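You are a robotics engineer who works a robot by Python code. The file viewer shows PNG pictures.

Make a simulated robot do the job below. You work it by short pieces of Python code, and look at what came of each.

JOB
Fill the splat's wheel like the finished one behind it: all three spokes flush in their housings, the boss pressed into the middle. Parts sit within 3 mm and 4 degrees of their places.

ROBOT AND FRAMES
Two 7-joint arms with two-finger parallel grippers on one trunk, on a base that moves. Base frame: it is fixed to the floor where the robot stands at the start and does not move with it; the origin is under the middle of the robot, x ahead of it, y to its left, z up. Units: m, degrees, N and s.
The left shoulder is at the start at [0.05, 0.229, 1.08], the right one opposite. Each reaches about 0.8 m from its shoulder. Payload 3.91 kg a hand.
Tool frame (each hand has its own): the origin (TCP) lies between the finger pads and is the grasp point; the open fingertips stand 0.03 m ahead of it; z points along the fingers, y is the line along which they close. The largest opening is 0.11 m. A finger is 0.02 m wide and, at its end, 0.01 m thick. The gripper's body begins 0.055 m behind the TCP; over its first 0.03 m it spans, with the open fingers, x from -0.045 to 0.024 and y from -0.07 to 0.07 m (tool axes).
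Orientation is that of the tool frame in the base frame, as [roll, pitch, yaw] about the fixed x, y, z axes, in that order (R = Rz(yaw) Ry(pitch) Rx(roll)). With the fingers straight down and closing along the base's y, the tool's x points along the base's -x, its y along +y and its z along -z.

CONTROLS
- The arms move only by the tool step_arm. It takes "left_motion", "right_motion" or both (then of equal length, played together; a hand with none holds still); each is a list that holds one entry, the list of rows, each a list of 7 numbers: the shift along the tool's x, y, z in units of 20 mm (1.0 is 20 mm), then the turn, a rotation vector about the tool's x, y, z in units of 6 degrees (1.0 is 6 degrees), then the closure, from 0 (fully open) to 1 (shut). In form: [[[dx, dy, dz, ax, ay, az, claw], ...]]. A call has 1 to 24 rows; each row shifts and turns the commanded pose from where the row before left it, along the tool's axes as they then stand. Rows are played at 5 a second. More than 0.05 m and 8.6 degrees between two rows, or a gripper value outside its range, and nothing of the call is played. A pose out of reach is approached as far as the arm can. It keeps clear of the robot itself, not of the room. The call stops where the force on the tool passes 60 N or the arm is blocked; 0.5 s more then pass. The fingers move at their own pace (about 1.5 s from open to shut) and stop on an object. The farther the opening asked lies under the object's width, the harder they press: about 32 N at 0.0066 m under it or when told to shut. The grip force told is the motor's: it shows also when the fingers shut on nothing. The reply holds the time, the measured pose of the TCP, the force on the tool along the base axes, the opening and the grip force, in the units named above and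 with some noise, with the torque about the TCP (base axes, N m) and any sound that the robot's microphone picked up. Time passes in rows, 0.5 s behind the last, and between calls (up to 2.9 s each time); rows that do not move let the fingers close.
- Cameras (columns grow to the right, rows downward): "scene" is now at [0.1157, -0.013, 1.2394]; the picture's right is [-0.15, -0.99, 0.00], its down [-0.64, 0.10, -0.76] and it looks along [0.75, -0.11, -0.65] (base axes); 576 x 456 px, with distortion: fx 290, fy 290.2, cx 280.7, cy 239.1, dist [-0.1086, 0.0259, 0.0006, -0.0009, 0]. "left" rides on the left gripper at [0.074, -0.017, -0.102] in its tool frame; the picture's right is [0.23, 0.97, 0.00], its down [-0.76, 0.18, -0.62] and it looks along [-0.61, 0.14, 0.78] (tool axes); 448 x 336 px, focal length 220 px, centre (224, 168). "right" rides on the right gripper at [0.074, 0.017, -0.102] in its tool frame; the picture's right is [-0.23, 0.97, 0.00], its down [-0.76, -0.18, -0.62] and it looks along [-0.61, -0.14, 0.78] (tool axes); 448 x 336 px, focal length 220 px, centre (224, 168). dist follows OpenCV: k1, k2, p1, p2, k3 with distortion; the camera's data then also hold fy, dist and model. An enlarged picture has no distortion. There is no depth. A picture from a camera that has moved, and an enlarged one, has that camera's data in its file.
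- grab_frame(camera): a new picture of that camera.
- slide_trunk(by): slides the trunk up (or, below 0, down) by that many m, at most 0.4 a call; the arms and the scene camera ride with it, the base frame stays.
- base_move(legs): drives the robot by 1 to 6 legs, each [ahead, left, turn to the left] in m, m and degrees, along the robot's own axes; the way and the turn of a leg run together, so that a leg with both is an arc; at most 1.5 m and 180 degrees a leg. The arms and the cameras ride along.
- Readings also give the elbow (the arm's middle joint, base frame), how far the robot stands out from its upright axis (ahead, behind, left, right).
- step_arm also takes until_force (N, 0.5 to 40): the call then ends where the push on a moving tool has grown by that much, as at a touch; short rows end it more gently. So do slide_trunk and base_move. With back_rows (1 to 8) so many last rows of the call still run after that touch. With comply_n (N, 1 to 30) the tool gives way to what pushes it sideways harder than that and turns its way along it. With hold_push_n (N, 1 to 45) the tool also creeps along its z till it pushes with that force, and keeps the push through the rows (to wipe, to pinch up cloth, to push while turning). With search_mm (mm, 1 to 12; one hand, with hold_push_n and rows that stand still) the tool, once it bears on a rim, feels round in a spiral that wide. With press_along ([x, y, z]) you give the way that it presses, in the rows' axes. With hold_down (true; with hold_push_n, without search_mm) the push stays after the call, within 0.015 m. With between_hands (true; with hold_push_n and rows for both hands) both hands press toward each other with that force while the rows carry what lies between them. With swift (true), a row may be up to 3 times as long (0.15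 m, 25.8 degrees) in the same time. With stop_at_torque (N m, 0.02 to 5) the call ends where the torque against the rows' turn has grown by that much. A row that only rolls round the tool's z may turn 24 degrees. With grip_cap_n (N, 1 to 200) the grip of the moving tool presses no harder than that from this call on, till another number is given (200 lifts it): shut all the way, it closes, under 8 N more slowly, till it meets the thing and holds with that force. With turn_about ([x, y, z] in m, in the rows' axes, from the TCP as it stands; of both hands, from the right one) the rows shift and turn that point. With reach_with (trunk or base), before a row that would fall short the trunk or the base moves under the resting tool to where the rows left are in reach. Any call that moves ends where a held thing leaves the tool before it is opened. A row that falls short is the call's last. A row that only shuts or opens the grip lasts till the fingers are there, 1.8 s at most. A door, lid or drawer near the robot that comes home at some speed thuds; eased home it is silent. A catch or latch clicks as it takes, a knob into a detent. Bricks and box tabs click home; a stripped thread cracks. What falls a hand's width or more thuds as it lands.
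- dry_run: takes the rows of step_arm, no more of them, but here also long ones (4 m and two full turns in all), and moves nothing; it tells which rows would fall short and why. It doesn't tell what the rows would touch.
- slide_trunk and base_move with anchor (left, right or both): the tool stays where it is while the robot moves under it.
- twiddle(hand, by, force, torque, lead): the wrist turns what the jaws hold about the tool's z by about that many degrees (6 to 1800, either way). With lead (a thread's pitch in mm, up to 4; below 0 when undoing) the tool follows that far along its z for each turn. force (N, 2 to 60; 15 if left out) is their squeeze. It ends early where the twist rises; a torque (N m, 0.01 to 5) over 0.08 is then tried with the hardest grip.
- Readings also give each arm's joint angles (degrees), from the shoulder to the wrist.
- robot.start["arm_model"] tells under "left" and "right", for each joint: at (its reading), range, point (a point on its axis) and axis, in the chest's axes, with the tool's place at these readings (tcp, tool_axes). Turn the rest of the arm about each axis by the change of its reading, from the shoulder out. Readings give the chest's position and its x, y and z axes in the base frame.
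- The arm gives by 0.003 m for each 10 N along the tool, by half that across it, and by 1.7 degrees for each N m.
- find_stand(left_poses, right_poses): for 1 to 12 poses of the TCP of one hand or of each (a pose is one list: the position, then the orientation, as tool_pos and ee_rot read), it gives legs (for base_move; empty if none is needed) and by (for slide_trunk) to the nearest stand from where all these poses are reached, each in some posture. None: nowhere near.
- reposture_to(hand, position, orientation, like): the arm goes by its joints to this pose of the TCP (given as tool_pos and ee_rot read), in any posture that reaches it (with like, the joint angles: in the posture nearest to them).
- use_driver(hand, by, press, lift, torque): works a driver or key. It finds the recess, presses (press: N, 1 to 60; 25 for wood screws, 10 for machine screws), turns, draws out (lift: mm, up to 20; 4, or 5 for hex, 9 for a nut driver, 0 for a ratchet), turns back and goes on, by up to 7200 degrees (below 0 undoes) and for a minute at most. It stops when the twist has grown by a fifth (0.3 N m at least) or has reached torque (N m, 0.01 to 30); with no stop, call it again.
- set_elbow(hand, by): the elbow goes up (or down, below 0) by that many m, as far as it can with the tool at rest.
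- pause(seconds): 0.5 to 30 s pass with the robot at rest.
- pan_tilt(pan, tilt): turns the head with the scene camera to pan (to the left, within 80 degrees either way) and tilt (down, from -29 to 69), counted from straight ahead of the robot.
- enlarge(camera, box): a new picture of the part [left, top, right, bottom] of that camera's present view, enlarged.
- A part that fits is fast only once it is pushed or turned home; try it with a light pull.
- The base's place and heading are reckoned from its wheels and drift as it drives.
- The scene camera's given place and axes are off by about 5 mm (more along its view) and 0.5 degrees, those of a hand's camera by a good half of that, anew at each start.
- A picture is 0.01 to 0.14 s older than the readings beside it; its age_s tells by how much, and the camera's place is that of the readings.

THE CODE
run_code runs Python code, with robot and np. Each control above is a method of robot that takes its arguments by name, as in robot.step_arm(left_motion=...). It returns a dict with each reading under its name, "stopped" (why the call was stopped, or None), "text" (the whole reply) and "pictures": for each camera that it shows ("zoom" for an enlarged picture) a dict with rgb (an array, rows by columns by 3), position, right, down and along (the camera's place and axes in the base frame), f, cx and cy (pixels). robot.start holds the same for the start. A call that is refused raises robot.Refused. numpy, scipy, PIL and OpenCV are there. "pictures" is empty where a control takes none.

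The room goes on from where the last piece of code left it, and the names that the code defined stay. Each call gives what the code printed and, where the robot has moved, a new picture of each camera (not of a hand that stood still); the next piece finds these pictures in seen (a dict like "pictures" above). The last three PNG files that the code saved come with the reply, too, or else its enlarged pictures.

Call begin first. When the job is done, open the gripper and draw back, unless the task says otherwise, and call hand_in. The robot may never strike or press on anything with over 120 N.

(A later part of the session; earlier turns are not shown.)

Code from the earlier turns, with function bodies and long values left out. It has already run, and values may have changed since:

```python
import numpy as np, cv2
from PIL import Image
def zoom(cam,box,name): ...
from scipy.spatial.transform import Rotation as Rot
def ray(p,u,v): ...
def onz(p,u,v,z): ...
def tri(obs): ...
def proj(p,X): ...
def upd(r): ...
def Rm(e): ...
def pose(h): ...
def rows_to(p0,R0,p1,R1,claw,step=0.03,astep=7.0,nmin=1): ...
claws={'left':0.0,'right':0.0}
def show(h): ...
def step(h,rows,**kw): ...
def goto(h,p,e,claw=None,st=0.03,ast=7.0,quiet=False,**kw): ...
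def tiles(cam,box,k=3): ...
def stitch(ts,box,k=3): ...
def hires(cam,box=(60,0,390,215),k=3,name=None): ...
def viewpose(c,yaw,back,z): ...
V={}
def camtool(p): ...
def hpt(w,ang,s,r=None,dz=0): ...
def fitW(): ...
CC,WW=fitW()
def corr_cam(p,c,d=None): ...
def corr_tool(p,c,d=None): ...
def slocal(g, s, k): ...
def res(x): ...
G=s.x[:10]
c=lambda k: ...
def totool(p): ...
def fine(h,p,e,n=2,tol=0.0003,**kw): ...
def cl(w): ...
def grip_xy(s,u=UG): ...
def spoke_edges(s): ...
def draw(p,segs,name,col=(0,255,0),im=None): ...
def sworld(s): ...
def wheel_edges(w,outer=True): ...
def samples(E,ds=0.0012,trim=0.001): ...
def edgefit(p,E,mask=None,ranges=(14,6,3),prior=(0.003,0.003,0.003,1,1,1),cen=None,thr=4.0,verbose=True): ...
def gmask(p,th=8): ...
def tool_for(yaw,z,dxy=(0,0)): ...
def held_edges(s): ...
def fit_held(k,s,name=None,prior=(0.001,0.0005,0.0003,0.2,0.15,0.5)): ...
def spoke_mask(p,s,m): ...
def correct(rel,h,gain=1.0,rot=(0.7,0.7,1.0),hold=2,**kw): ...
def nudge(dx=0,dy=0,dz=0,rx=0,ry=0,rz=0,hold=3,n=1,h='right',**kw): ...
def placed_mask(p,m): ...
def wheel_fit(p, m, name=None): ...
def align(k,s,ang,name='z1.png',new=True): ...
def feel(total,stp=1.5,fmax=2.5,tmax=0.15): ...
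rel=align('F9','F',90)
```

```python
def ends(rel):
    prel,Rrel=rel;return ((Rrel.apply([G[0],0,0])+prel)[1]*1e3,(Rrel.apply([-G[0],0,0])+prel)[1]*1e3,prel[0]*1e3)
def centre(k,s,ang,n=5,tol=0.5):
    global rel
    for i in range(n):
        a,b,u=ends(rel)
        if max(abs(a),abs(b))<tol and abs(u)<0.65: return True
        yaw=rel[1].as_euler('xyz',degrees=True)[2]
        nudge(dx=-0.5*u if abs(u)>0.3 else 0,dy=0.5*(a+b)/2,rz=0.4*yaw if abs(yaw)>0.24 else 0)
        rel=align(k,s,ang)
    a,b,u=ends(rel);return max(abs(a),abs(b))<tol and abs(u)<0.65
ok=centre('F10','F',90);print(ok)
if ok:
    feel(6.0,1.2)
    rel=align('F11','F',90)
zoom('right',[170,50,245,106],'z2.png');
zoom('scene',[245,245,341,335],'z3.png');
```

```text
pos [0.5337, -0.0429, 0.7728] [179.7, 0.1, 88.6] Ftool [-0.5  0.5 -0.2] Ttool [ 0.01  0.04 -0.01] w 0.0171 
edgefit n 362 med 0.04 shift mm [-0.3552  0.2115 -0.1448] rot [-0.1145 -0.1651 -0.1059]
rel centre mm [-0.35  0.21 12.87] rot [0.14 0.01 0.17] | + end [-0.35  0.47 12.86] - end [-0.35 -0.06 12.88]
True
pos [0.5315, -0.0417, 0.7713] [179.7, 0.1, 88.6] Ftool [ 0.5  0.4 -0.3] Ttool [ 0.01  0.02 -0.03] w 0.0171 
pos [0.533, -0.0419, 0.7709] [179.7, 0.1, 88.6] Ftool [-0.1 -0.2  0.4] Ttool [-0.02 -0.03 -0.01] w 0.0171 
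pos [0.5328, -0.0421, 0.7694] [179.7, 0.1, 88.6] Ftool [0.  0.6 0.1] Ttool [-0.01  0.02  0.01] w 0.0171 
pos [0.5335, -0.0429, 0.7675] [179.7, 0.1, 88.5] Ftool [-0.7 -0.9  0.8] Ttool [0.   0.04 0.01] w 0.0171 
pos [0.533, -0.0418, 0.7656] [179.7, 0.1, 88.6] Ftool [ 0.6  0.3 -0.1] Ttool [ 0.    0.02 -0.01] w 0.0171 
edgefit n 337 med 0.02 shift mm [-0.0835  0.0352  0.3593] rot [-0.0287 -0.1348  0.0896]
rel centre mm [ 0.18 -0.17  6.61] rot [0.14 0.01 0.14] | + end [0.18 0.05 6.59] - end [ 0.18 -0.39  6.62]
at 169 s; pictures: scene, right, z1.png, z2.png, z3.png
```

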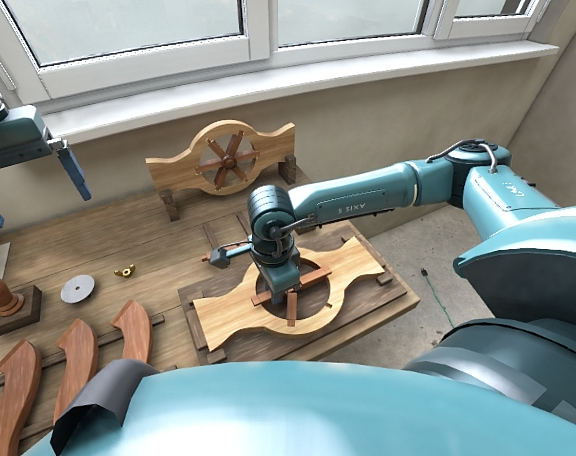

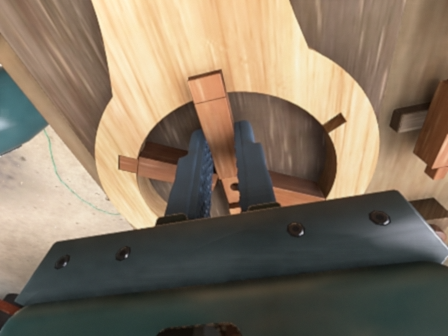

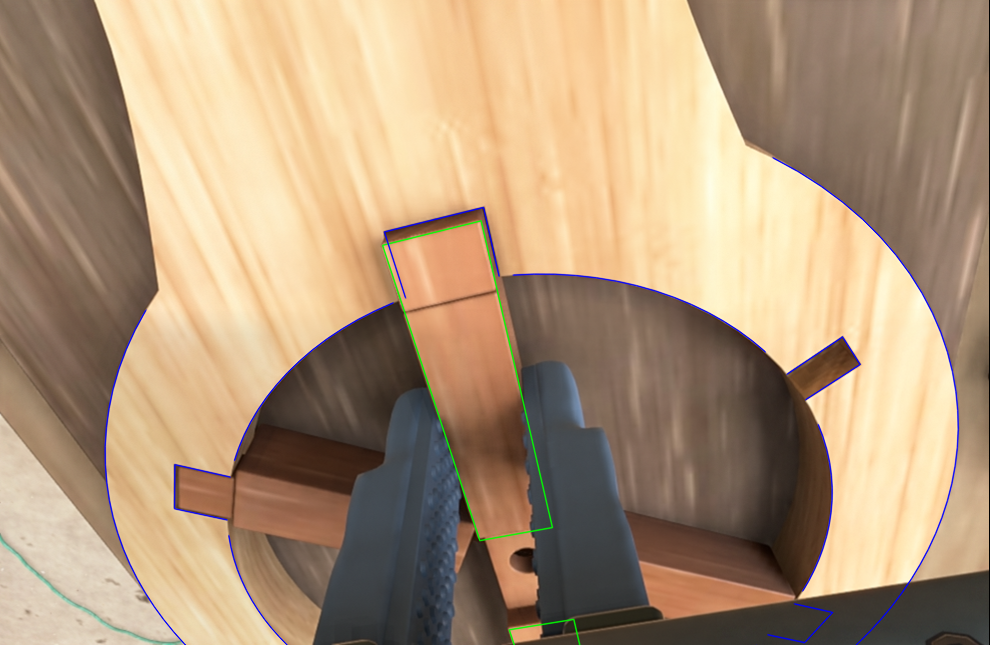

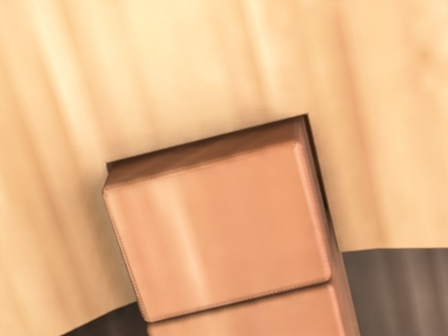

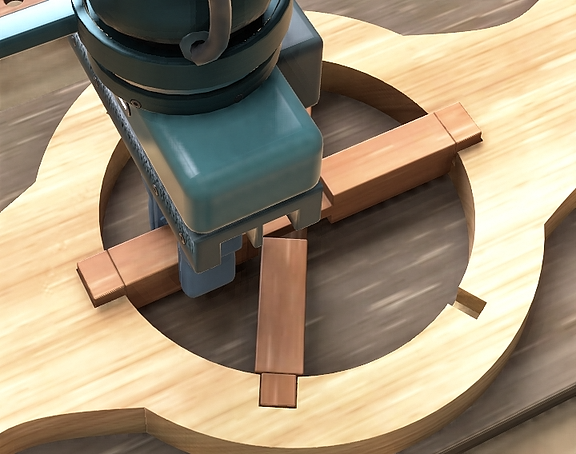

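```python
feel(9.6,1.2,fmax=5,tmax=0.3)
rel=align('F12','F',90)
zoom('right',[170,50,245,106],'z2.png');
zoom('scene',[245,245,341,335],'z3.png');
```

```text
pos [0.533, -0.0418, 0.7656] [179.7, 0.1, 88.6] Ftool [-0.2  0.7  0.3] Ttool [ 0.    0.02 -0.01] w 0.0171 
pos [0.533, -0.0428, 0.7639] [179.8, 0.2, 88.4] Ftool [-0.5 -2.1  0.9] Ttool [-0.01 -0.03  0.07] w 0.0171 
pos [0.5331, -0.0433, 0.7627] [179.7, 0.1, 88.4] Ftool [ 1.1 -0.1 -0.1] Ttool [0.01 0.01 0.07] w 0.0171 
pos [0.533, -0.0428, 0.7621] [179.8, 0.1, 88.5] Ftool [ 0.2 -0.3 -0.6] Ttool [ 0.02 -0.01  0.04] w 0.0171 
pos [0.5333, -0.0433, 0.762] [179.7, 0.1, 88.5] Ftool [-0.3 -0.1  0.2] Ttool [0.02 0.03 0.04] w 0.0171 
pos [0.5319, -0.0419, 0.7599] [179.6, 0.2, 88.5] Ftool [-1.1  0.2 -2.5] Ttool [ 0.01 -0.01 -0.  ] w 0.0171 
pos [0.5319, -0.0419, 0.7599] [179.7, 0.2, 88.5] Ftool [ 0.2  0.5 -2.9] Ttool [ 0.04 -0.06  0.01] w 0.0171 
pos [0.5319, -0.0419, 0.7599] [179.7, 0.2, 88.5] Ftool [-1.8  0.6 -6.8] Ttool [ 0.09 -0.05  0.02] w 0.0171 
contact after 9.6
edgefit n 310 med 0.02 shift mm [ 0.0314  0.2323 -0.0353] rot [-0.0947 -0.0426  0.0318]
rel centre mm [ 0.13 -0.12  0.4 ] rot [0.13 0.08 0.13] | + end [0.13 0.08 0.28] - end [ 0.14 -0.32  0.52]
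at 176 s; pictures: scene, right, z1.png, z2.png, z3.png
```

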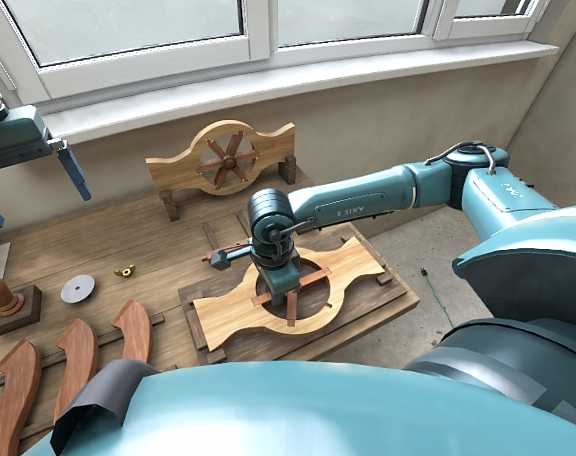

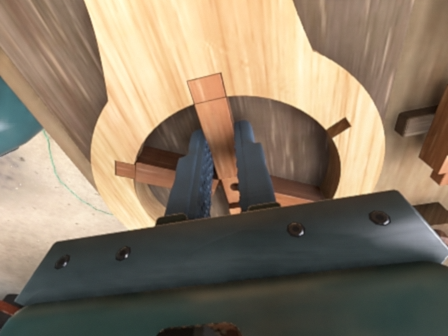

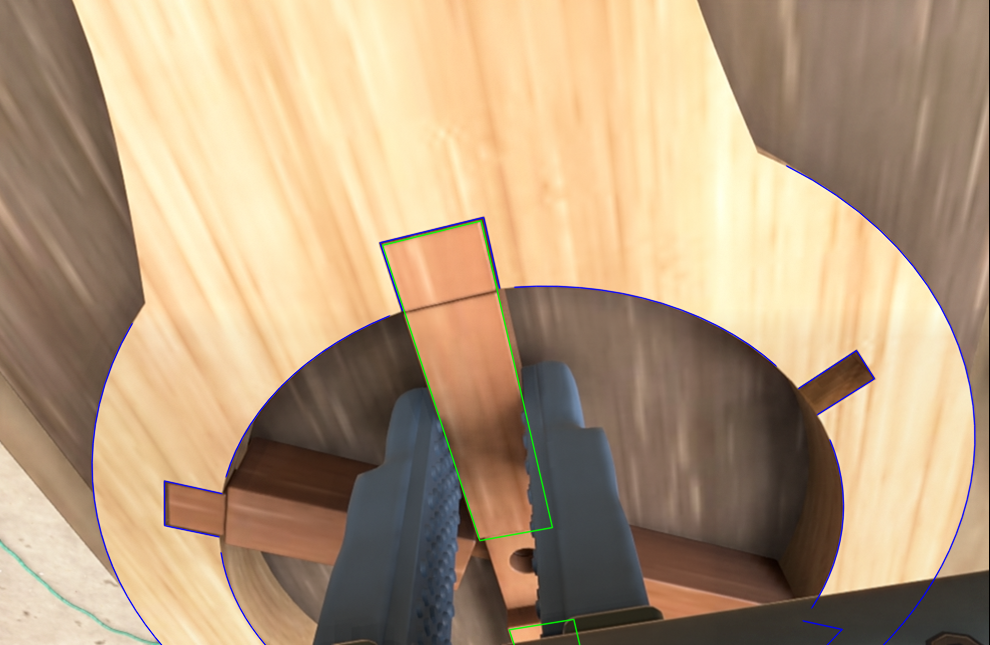

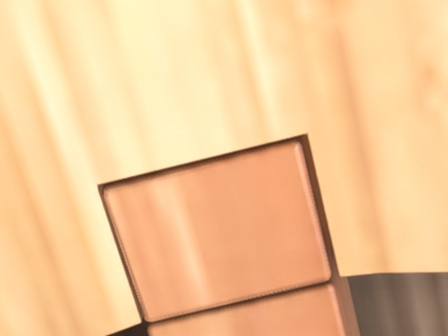

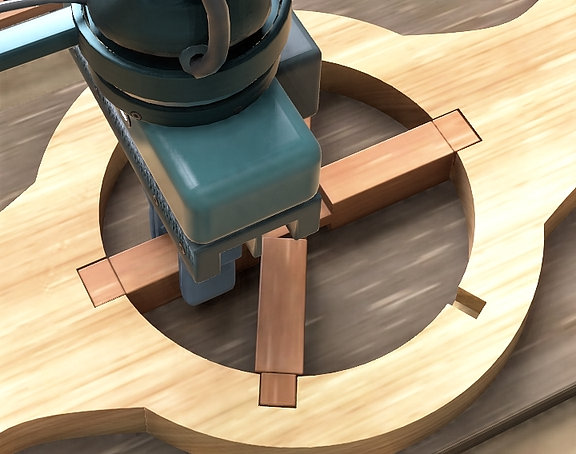

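```python
nudge(dz=-1.2)
step('right',[[0,0,0,0,0,0,cl(0.027)]]*4);show('right')
step('right',[[0,0,-0.2,0,0,0,cl(0.027)]]*5+[[0,0,-1,0,0,0,cl(0.027)]]*2);show('right')
placed=[-30,90]
g=grip_xy('N');print(g)
goto('right',[*g,0.815],[180,0,88.0],st=0.02,claw=cl(0.036))
goto('right',[*g,0.785],[180,0,88.0],st=0.01)
fine('right',np.array([*g,0.785]),[180,0,88.0],n=1)
V['N0']=hires('right');show('right')
ZS=0.7453
draw(c('N0'),sworld('N'),'z1.png');
zoom('scene',[245,245,341,335],'z3.png');
```

```text
pos [0.532, -0.0416, 0.7599] [179.8, 0.2, 88.6] Ftool [-1.8 -0.7 -2.6] Ttool [ 0.05 -0.04 -0.03] w 0.0171 
right t 178.4 pos [0.5327, -0.0419, 0.7585] rot [179.8, 0.2, 88.6] F [-0.1, -0.6, -0.5] T [0.02, 0.02, -0.04] w 0.027 g 0.0 stop None
right t 180.2 pos [0.5333, -0.0432, 0.8189] rot [179.8, 0.2, 88.6] F [1.1, 0.1, -0.4] T [0.0, -0.02, -0.01] w 0.027 g 0.1 stop None
[0.6854 0.0135]
right t 182.5 pos [0.6856, 0.0137, 0.8149] rot [179.9, -0.2, 88.0] F [-0.2, -0.4, 0.5] T [0.01, -0.02, -0.03] w 0.0358 g 0.1 stop None
right t 183.5 pos [0.6868, 0.0145, 0.7845] rot [179.9, -0.2, 87.9] F [-0.5, -0.2, -0.3] T [0.02, 0.0, -0.01] w 0.0358 g 0.0 stop None
right t 184.1 pos [0.6836, 0.013, 0.7865] rot [-179.9, 0.2, 88.0] F [0.6, 0.4, -0.3] T [-0.01, 0.01, 0.02] w 0.0358 g 0.0 stop None
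right t 184.6 pos [0.6837, 0.0131, 0.7866] rot [-179.9, 0.2, 88.0] F [-0.2, 0.0, -0.8] T [0.02, -0.01, 0.02] w 0.0358 g 0.2 stop None
at 185 s; pictures: scene, right, z1.png, z3.png
```

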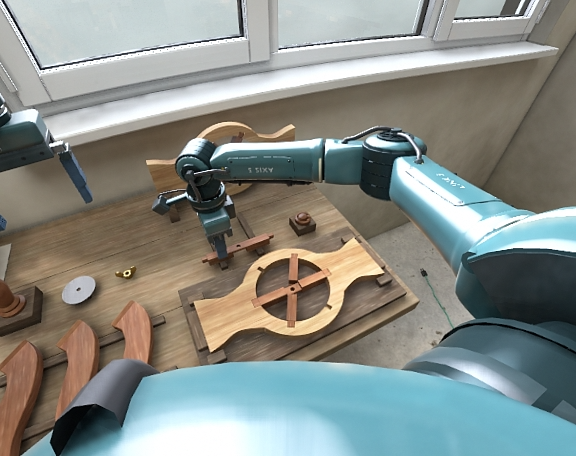

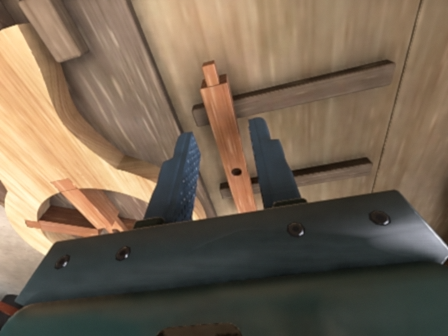

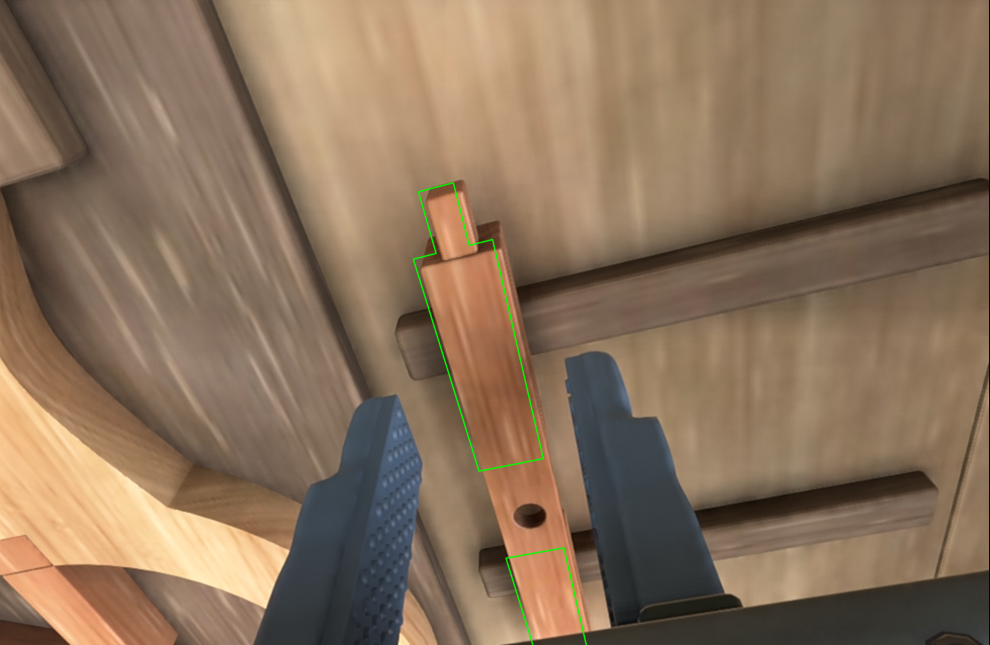

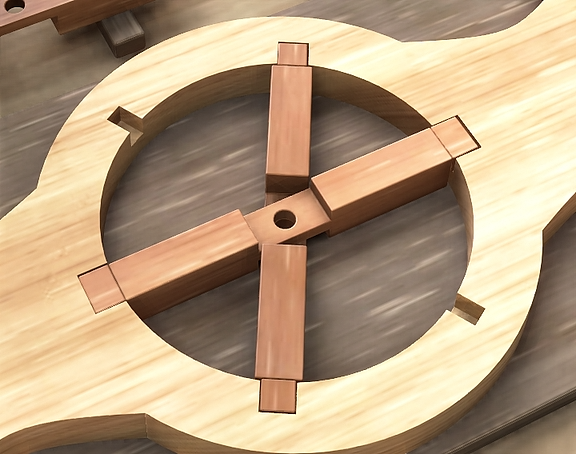

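```python
step('right',[[-0.5/20/5,1.2/20/5,26.2/20/5,0,0,0,claws['right']]]*5+[[0,0,0,0,0,0,claws['right']]]*2,until_force=6);show('right')
V['N0b']=hires('right');show('right')
draw(totool(c('N0b')),held_edges('N'),'z1.png');
```

```text
right t 186.2 pos [0.6838, 0.0126, 0.7589] rot [-179.9, 0.2, 88.1] F [-0.4, -0.7, 0.1] T [-0.03, 0.02, 0.0] w 0.0358 g 0.1 stop None
right t 186.7 pos [0.6838, 0.0126, 0.759] rot [-179.9, 0.1, 88.0] F [-0.2, 0.4, -0.5] T [0.02, -0.02, 0.03] w 0.0358 g 0.0 stop None
at 187 s; pictures: scene, right, z1.png
```

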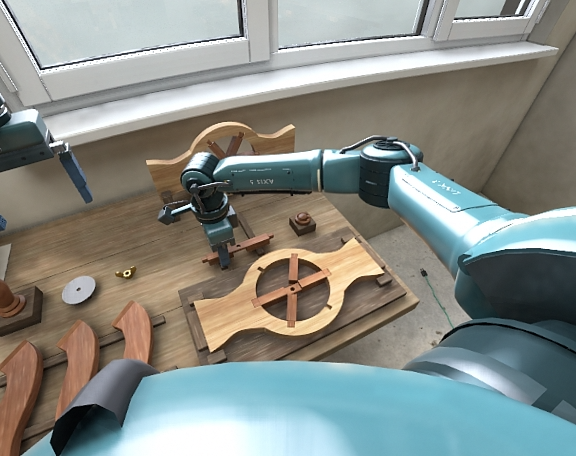

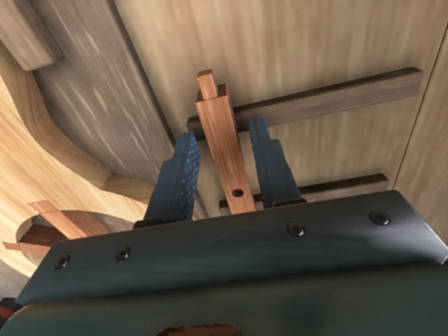

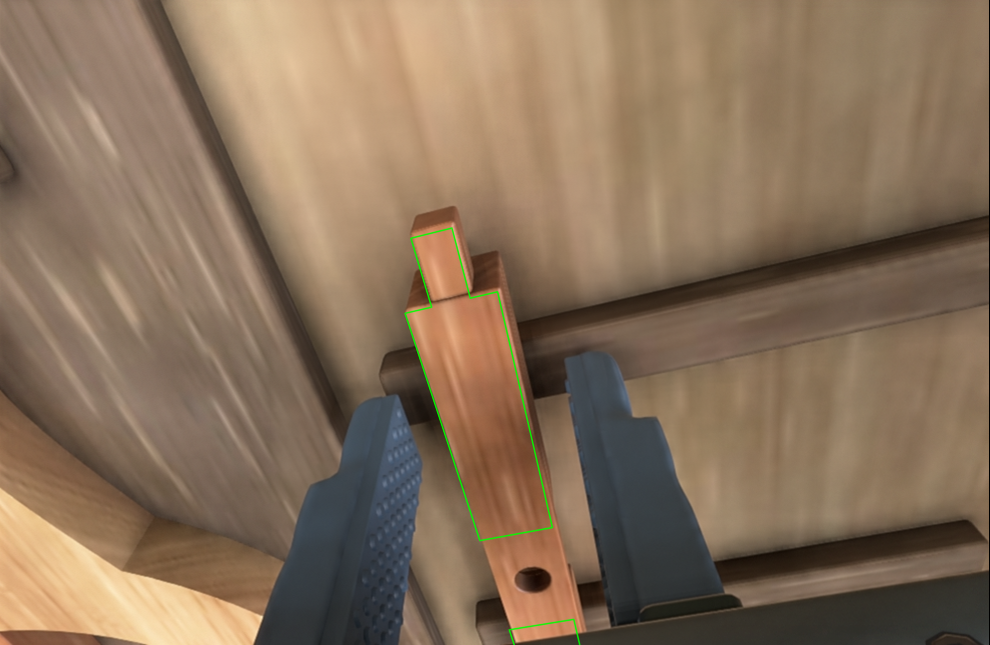

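```python
step('right',[[0,0,0,0,0,0,cl(0.024)]]*3)
step('right',[[0,0,0,0,0,0,1.0]]*5);show('right')
V['N1']=hires('right');show('right')
step('right',[[0,0,-0.15,0,0,0,1.0]]*4+[[0,0,-0.5,0,0,0,1.0]]*4+[[0,0,0,0,0,0,1.0]]*2);show('right')
V['N2']=hires('right')
for k,s_ in(('M3','M'),('M6','M'),('F2','F'),('F5','F'),('N1','N'),('N2','N')):
    a,b=fit_held(k,s_,'z2.png',prior=(0.001,0.0005,0.0003,0.1,0.1,0.3));print(k,b*1e3,a.as_euler('xyz',degrees=True))
draw(totool(c('N2')),held_edges('N'),'z1.png');
```

```text
right t 189.1 pos [0.6838, 0.0125, 0.759] rot [-179.9, 0.1, 88.0] F [0.9, 0.2, -0.1] T [0.02, -0.04, 0.0] w 0.0169 g 32.0 stop None
right t 189.6 pos [0.6838, 0.0125, 0.759] rot [-179.9, 0.1, 88.0] F [-0.5, -0.4, 0.7] T [0.02, -0.03, 0.01] w 0.0169 g 32.2 stop None
right t 191.7 pos [0.6842, 0.0131, 0.8117] rot [-179.9, 0.1, 88.0] F [0.1, 0.5, -0.1] T [0.02, 0.03, 0.04] w 0.0169 g 32.5 stop None
edgefit n 87 med 0.21 shift mm [-0.158  -0.338  -0.0115] rot [ 0.0011  0.0321 -0.0157]
M3 [-42.9382  -0.6243  14.7165] [-179.7588   -0.1679    0.2643]
edgefit n 87 med 0.2 shift mm [ 0.1046 -0.2804 -0.3065] rot [ 0.0015 -0.0036  0.0742]
M6 [-42.6751  -0.6451  14.3903] [-179.7586   -0.2036    0.3541]
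edgefit n 94 med 0.27 shift mm [ 0.2529 -0.1092  0.1749] rot [ 0.0027  0.0161 -0.0792]
F2 [-42.5274  -0.3402  14.8889] [-179.7572   -0.1839    0.2008]
edgefit n 92 med 0.24 shift mm [ 0.4723 -0.0053 -0.6967] rot [-0.0012  1.1224  0.0621]
F5 [-42.3013  -0.3595  14.9827] [-179.7551    0.9224    0.3422]
edgefit n 79 med 0.28 shift mm [ 2.1174  0.0872 -3.7452] rot [ 0.0015  0.0027 -0.1391]
N1 [-40.663   -0.0914  10.9571] [-179.7585   -0.1973    0.1409]
edgefit n 79 med 0.23 shift mm [ 1.972   0.0415 -3.3103] rot [ 0.0027  0.0048 -0.0308]
N2 [-40.8081  -0.2315  11.3939] [-179.7573   -0.1952    0.2492]
at 192 s; pictures: scene, right, z2.png, z1.png
```

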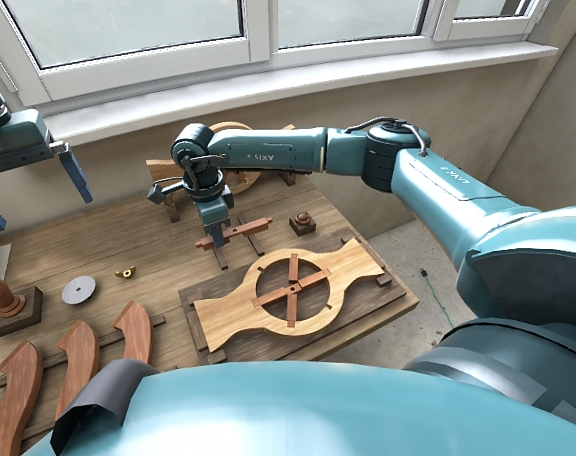

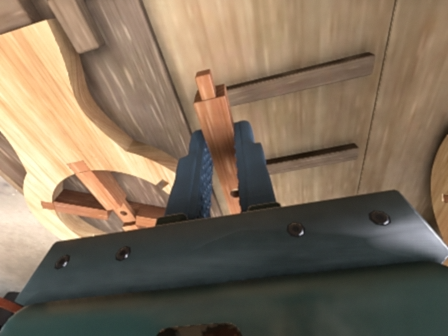

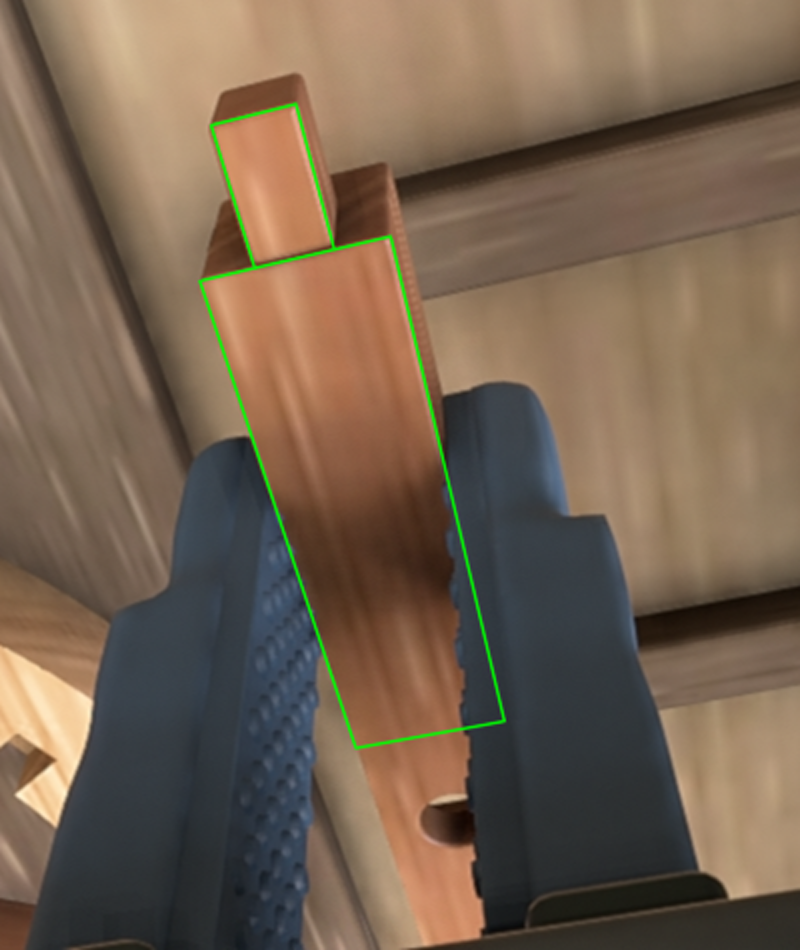

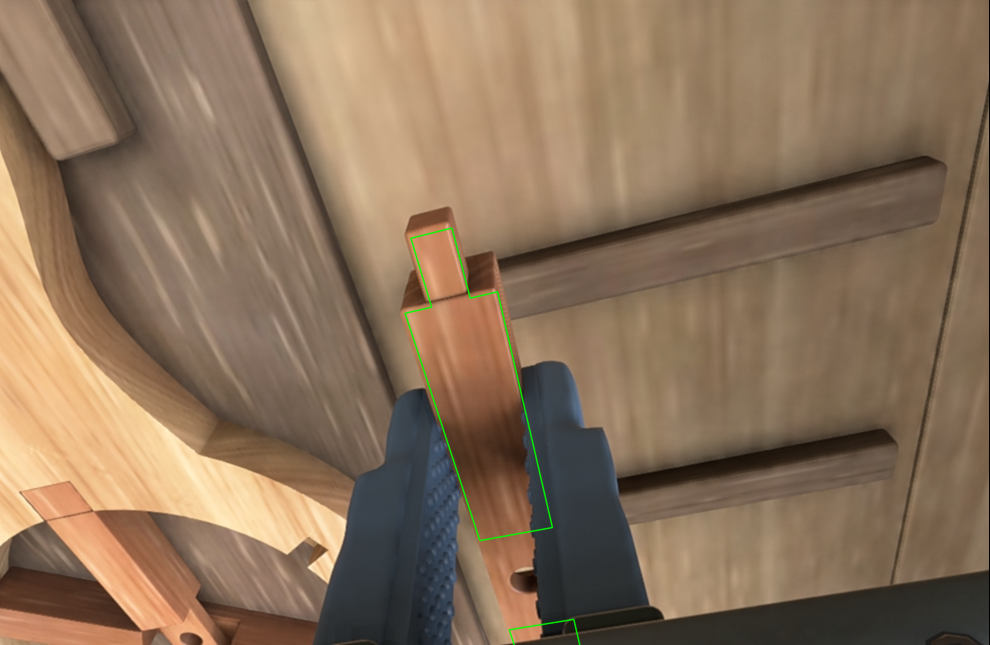

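```python
def fit_held2(k,s_,HR0,Hp0,hd,name=None,rh=0.0043):
    p=totool(c(k));m=gmask(p,4)
    E=[e for i,e in enumerate(spoke_edges(s_)[:8]) if not(s_=='N' and i==6)]
    A=np.radians(np.arange(0,361,20));P=np.c_[rh*np.cos(A),rh*np.sin(A),0*A-hd];E+=[(P[i],P[i+1]) for i in range(len(P)-1)]*3
    if s_=='N': E+=[(np.array([G[2],v*G[3]/2,0]),np.array([-0.02,v*G[3]/2,0])) for v in(1,-1)]
    E=[(HR0.apply(a)+Hp0,HR0.apply(b)+Hp0) for a,b in E];cen=HR0.apply([0.04,0,0])+Hp0
    x,E2=edgefit(p,E,m,ranges=(7,4,3),prior=(0.003,0.003,0.003,0.02,0.3,0.02)[:3]+(0.02,0.02,0.5),cen=cen,thr=2.0)
    if name:
        im=draw(p,E2,None);Image.fromarray(cv2.resize(im[170:645,300:700],None,fx=2,fy=2,interpolation=cv2.INTER_CUBIC)).save(name)
    return Rot.from_rotvec(x[3:])*HR0,Rot.from_rotvec(x[3:]).apply(Hp0-cen)+cen+x[:3]
def level(k):
    p=c(k);return p['tR2'].inv()*Rot.from_euler('z',88.05,degrees=True)
for k in('N0b','N1','N2'):
    R0=level(k if k!='N2' else 'N1');a,b=fit_held2(k,'N',R0,np.array([-0.0414,0.0003 if k=='N0b' else -0.0003,0.0127]),0,'z2.png' if k=='N0b' else 'z3.png');print(k,b*1e3,a.as_euler('xyz',degrees=True))
a,b=fit_held2('F0b','F',level('F0b'),np.array([-0.042,0.001,0.0147]),0.0067,'z1.png');print(b*1e3,a.as_euler('xyz',degrees=True))
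```

```text
edgefit n 220 med 0.81 shift mm [0.2849 0.4559 0.1581] rot [ 0.0011  0.0061 -0.1015]
N0b [-41.1151   0.8268  12.8624] [179.9047   0.0116  -0.0202]
edgefit n 137 med 0.56 shift mm [-0.0316 -0.2213  1.3196] rot [0.0005 0.0031 0.254 ]
N1 [-41.431   -0.6986  14.0217] [179.9066  -0.0038   0.3226]
edgefit n 132 med 0.47 shift mm [ 0.0928 -0.0778  0.7729] rot [0.0002 0.002  0.264 ]
N2 [-41.3065  -0.5621  13.4743] [179.9063  -0.0049   0.3326]
edgefit n 189 med 0.5 shift mm [-0.0762 -0.2028  0.3276] rot [ 0.0001  0.0026 -0.2834]
[-42.0762   0.995   15.0295] [-179.9272    0.0032   -0.1321]
at 192 s; pictures: z2.png, z3.png, z1.png
```

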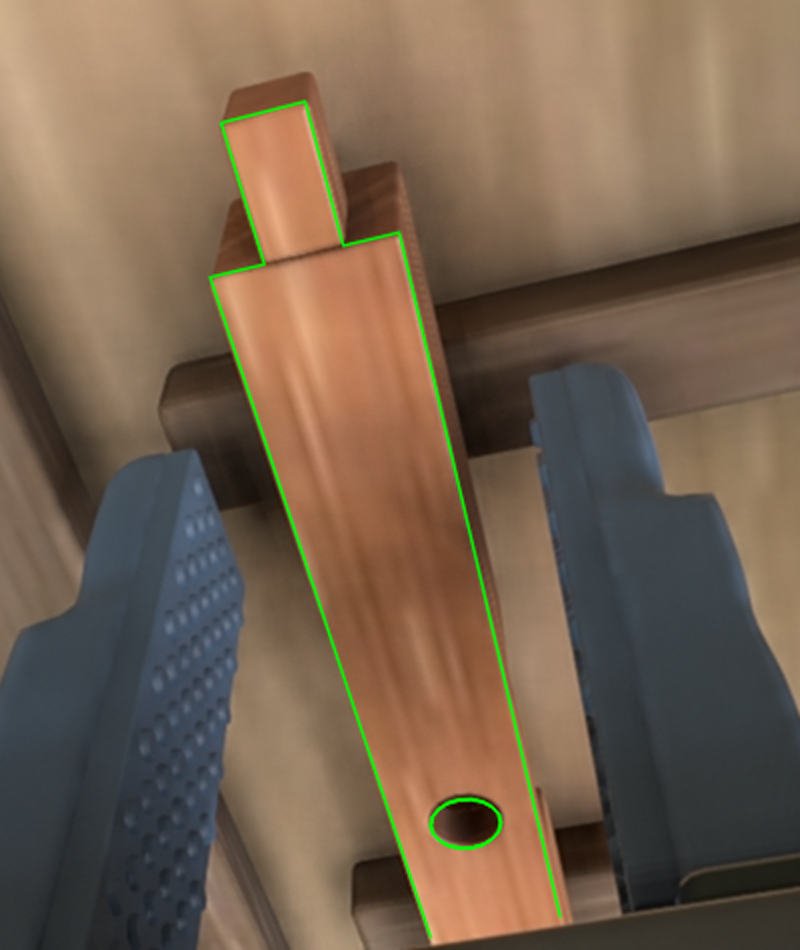

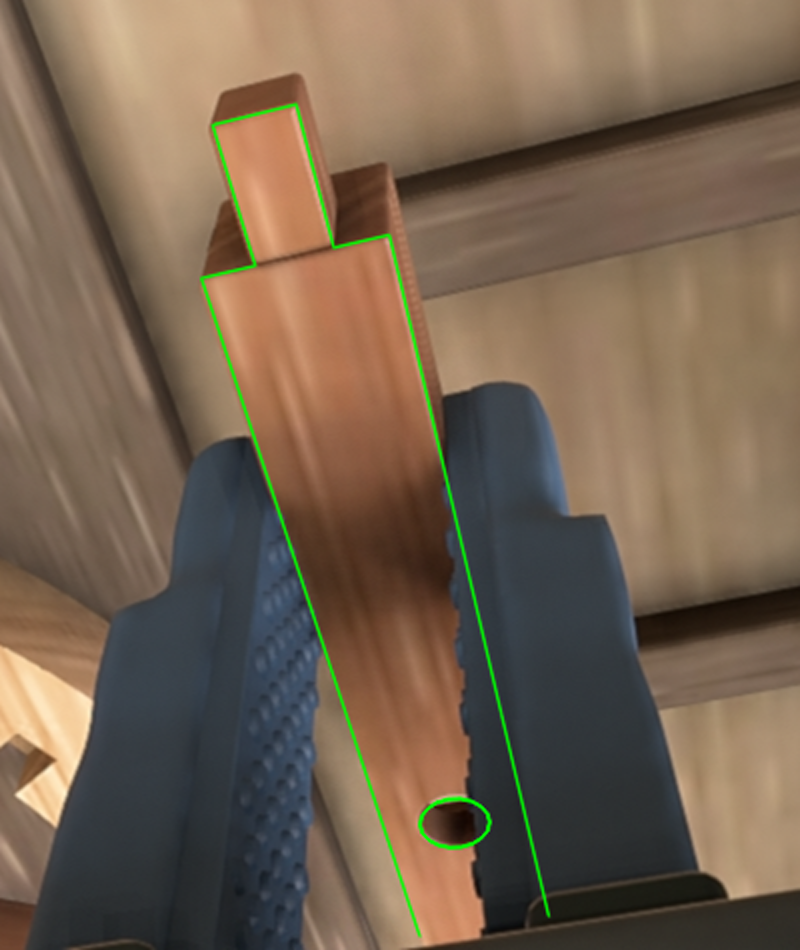

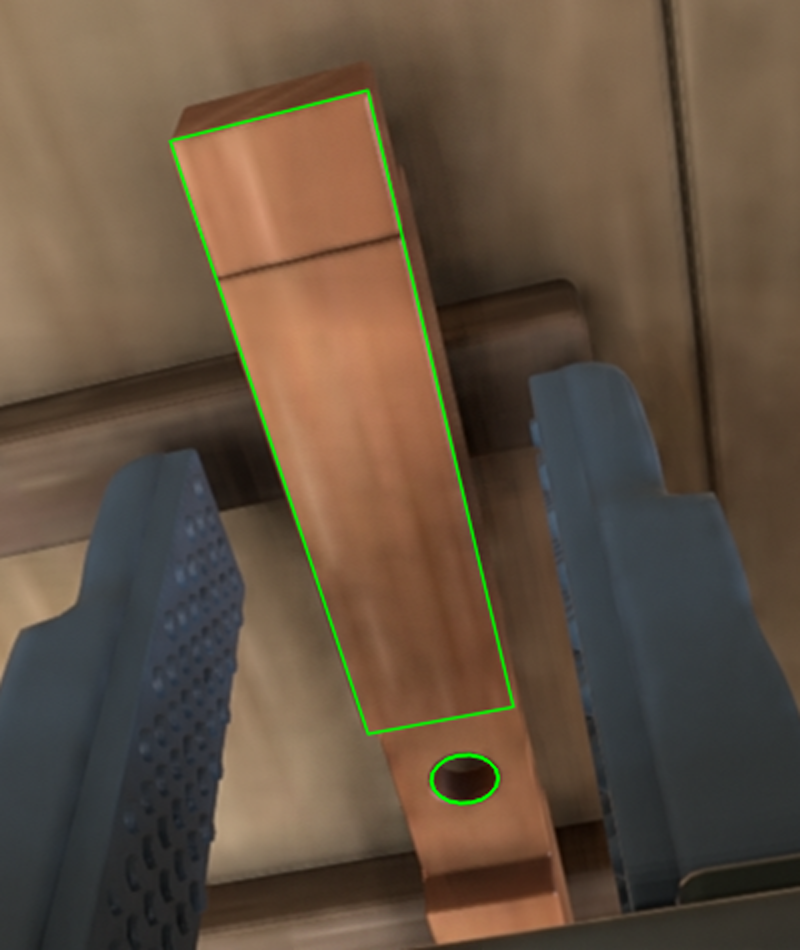

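```python
Hp=np.array([-0.04155,-0.00035,0.0135]);HR=Rm([-179.9,-0.05,0.28])
P,R=tool_for(30+WW[3],0.80);goto('right',P,R,st=0.02)
P,R=tool_for(30+WW[3],0.776);goto('right',P,R,st=0.006);upd(robot.pause(seconds=0.5))
rel=align('N3','N',30)
correct(rel,0.027,gain=0.8)
rel=align('N4','N',30)
correct(rel,0.0235,gain=0.6)
rel=align('N5','N',30)
zoom('scene',[245,245,341,335],'z2.png');
```

```text
right t 194.5 pos [0.569, -0.0668, 0.8113] rot [179.7, 0.0, 28.3] F [0.2, -0.6, -0.8] T [-0.01, 0.01, -0.01] w 0.0169 g 32.1 stop None
right t 195.6 pos [0.5695, -0.0669, 0.7894] rot [180.0, -0.3, 28.6] F [0.4, -0.4, -2.1] T [0.03, 0.01, 0.0] w 0.0169 g 32.6 stop None
edgefit n 324 med 0.22 shift mm [-0.2456  0.0319 -0.6717] rot [-0.0523 -0.0264  0.0489]
rel centre mm [ 1.12 -2.27 31.92] rot [ 0.19 -0.32  0.04] | + end [ 1.12 -2.22 32.39] - end [ 1.12 -2.33 31.44]
right t 197.4 pos [0.5667, -0.0655, 0.7837] rot [179.7, 0.2, 28.5] F [-0.2, -0.6, -1.0] T [0.01, 0.0, -0.03] w 0.0169 g 31.7 stop None
edgefit n 314 med 0.02 shift mm [-0.1619  0.2069 -0.1675] rot [ 0.0115 -0.0824 -0.0077]
rel centre mm [ 0.14  0.27 26.99] rot [-0.08  0.14  0.14] | + end [ 0.14  0.48 26.79] - end [ 0.15  0.06 27.2 ]
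right t 198.8 pos [0.5675, -0.064, 0.7826] rot [179.7, 0.1, 28.5] F [-0.1, 0.1, -0.6] T [0.04, 0.02, 0.0] w 0.0169 g 32.3 stop None
edgefit n 316 med 0.02 shift mm [ 0.1305 -0.0678 -0.1357] rot [ 0.0066 -0.0574  0.0836]
rel centre mm [ 0.42  0.11 24.51] rot [-0.11  0.14  0.11] | + end [ 0.42  0.27 24.3 ] - end [ 0.42 -0.06 24.71]
at 199 s; pictures: scene, right, z1.png, z2.png
```

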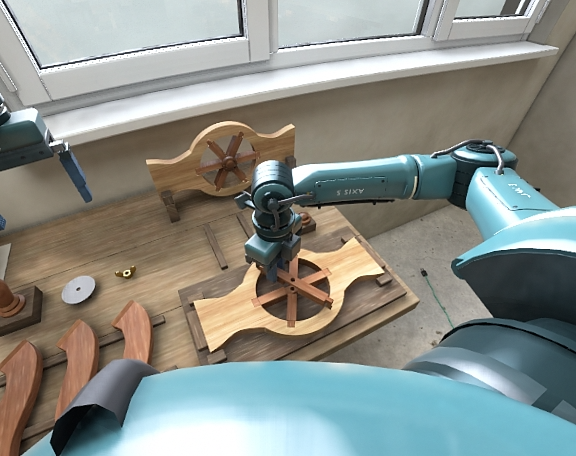

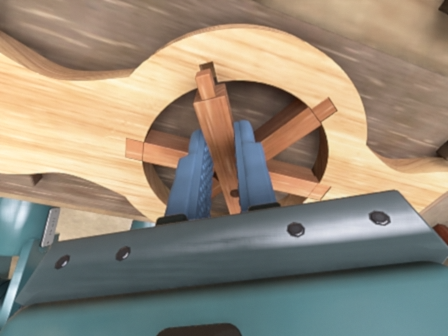

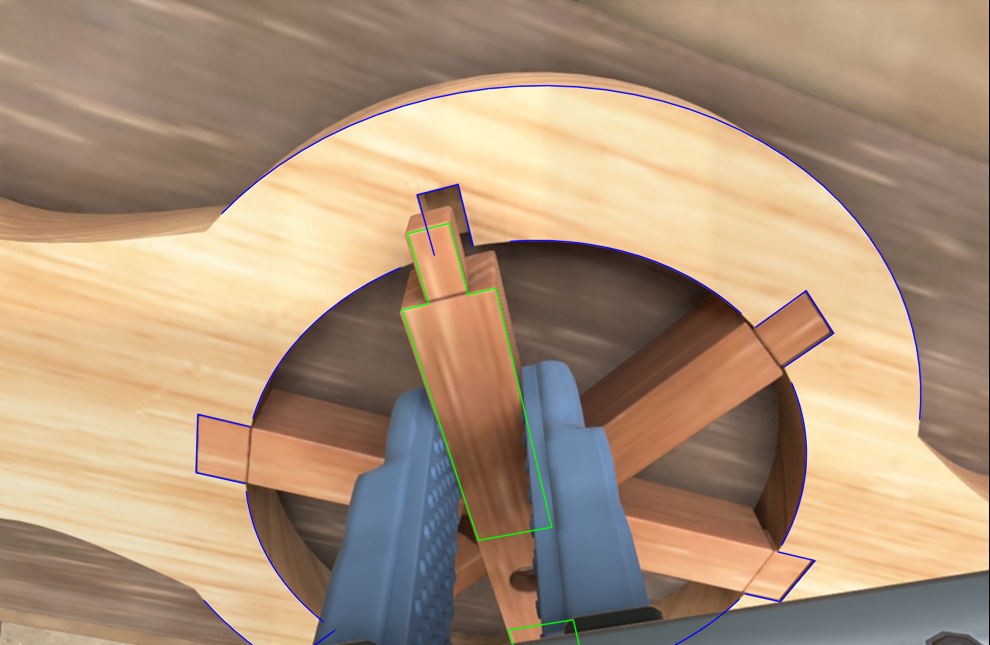

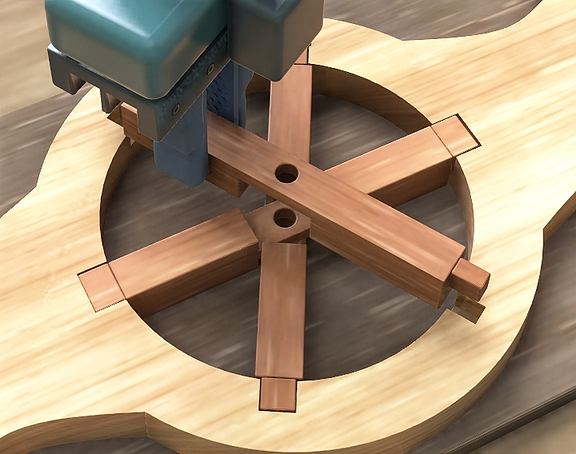

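```python
ok=feel((rel[0][2]-0.0130)*1e3)
rel=align('N6','N',30)
if ok:
    ok=centre('N7','N',30);print(ok)
    if ok:
        feel(6.0,1.2)
        rel=align('N8','N',30)
zoom('right',[170,50,245,106],'z2.png');
zoom('scene',[245,245,341,335],'z3.png');
```

```text
pos [0.5682, -0.0644, 0.7826] [179.7, 0.1, 28.5] Ftool [ 0.6 -0.1  0.6] Ttool [-0.    0.02 -0.02] w 0.0169 
pos [0.5688, -0.0651, 0.7792] [179.7, 0.1, 28.5] Ftool [-0.5  0.1 -0.3] Ttool [-0.    0.   -0.01] w 0.0169 
pos [0.5691, -0.0643, 0.7786] [179.6, 0.1, 28.5] Ftool [-1.6  0.2 -2. ] Ttool [0.01 0.03 0.02] w 0.0169 
pos [0.5688, -0.0641, 0.7782] [179.6, 0.1, 28.4] Ftool [-4.6 -0.2 -4.7] Ttool [-0.    0.02  0.02] w 0.0169 
contact after 6.0
edgefit n 296 med 0.02 shift mm [-0.102   0.0872 -0.115 ] rot [-0.0632 -0.102   0.1516]
rel centre mm [ 0.53 -0.25 19.93] rot [-0.17  0.09  0.04] | + end [ 0.53 -0.2  19.8 ] - end [ 0.53 -0.31 20.07]
at 203 s; pictures: scene, right, z1.png, z2.png, z3.png
```

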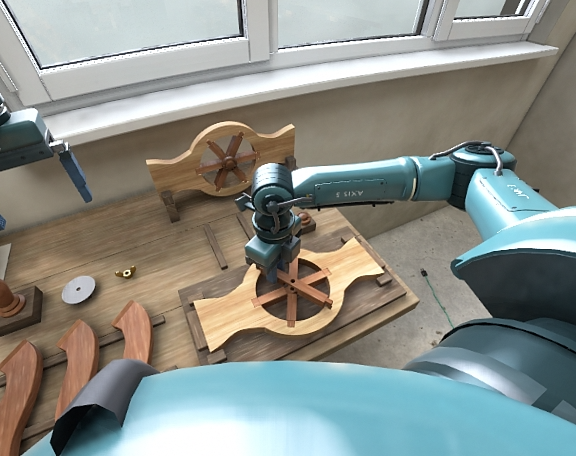

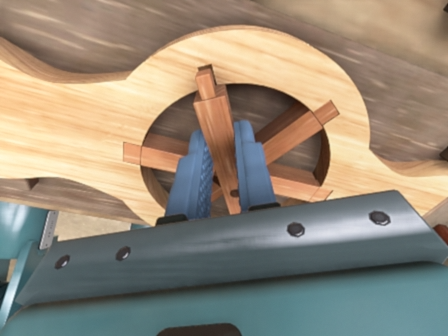

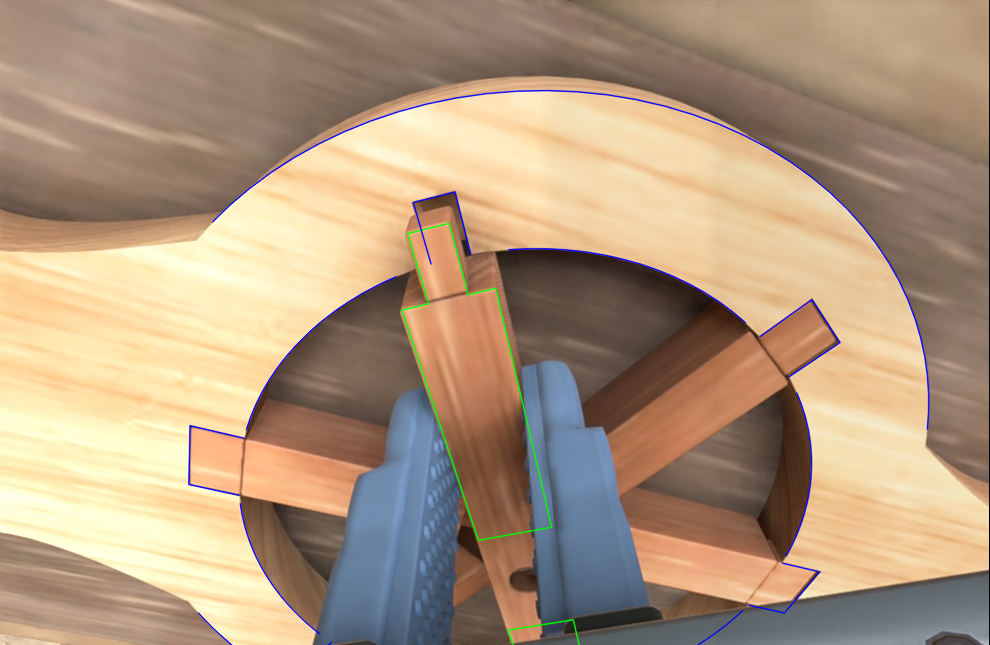

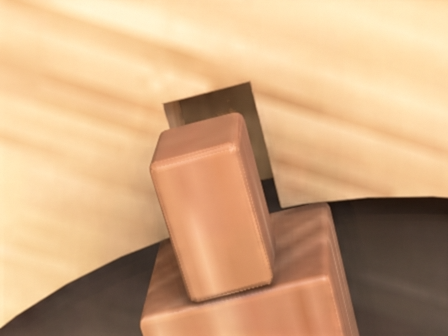

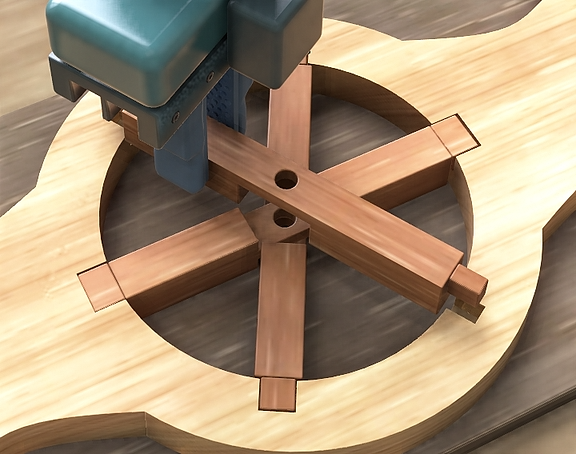

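```python
F,T=nudge(dx=-1.0,dz=-0.5)
rel=align('N6','N',30)
if abs(F[0])<3 and F[2]>-3:
    ok=feel((rel[0][2]-0.0130)*1e3,1.2)
    rel=align('N6','N',30)
    if ok:
        ok=centre('N7','N',30);print(ok)
zoom('right',[170,50,245,106],'z2.png');
zoom('scene',[245,245,341,335],'z3.png');
```

```text
pos [0.5681, -0.0654, 0.7788] [179.6, 0.1, 28.5] Ftool [-1.1  1.  -2.1] Ttool [0.01 0.03 0.03] w 0.0169 
edgefit n 303 med 0.01 shift mm [-0.1139  0.0506 -0.4978] rot [0.0407 0.0015 0.2033]
rel centre mm [ 0.13 -0.33 19.33] rot [-0.1   0.07 -0.08] | + end [ 0.13 -0.45 19.22] - end [ 0.13 -0.2  19.44]
pos [0.5691, -0.0652, 0.7762] [179.7, 0.2, 28.5] Ftool [-0.2  0.6  0.8] Ttool [ 0.01  0.   -0.  ] w 0.0169 
pos [0.5667, -0.0655, 0.7752] [179.7, 0.1, 28.5] Ftool [-0.8 -0.1  0.6] Ttool [-0.    0.01 -0.05] w 0.0169 
pos [0.5674, -0.0663, 0.7747] [179.7, 0.1, 28.4] Ftool [1.2 0.1 0.6] Ttool [ 0.01 -0.    0.02] w 0.0169 
pos [0.5685, -0.066, 0.7727] [179.7, 0.2, 28.5] Ftool [ 1.4 -0.9  1.2] Ttool [-0.01 -0.03  0.02] w 0.0169 
pos [0.5675, -0.0654, 0.7718] [179.7, 0.2, 28.5] Ftool [0.6 0.4 0.1] Ttool [-0.01  0.03  0.01] w 0.0169 
pos [0.5675, -0.0654, 0.7719] [179.7, 0.1, 28.5] Ftool [ 0.3 -0.4  0.1] Ttool [ 0.01  0.03 -0.01] w 0.0169 
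edgefit n 286 med 0.01 shift mm [0.1143 0.058  0.5115] rot [-0.0302 -0.0406 -0.0894]
rel centre mm [-0.22 -0.83 12.86] rot [-0.06  0.1   0.15] | + end [-0.22 -0.6  12.7 ] - end [-0.22 -1.06 13.02]
pos [0.5676, -0.0653, 0.7705] [179.7, 0.1, 28.5] Ftool [ 1.  -0.   0.5] Ttool [ 0.01  0.   -0.02] w 0.0169 
edgefit n 296 med 0.01 shift mm [ 0.1466 -0.1872 -0.1617] rot [-0.0239 -0.1334  0.1082]
rel centre mm [-0.41 -0.12 12.85] rot [-0.07  0.05 -0.02] | + end [-0.41 -0.15 12.77] - end [-0.41 -0.08 12.93]
True
at 212 s; pictures: scene, right, z1.png, z2.png, z3.png
```

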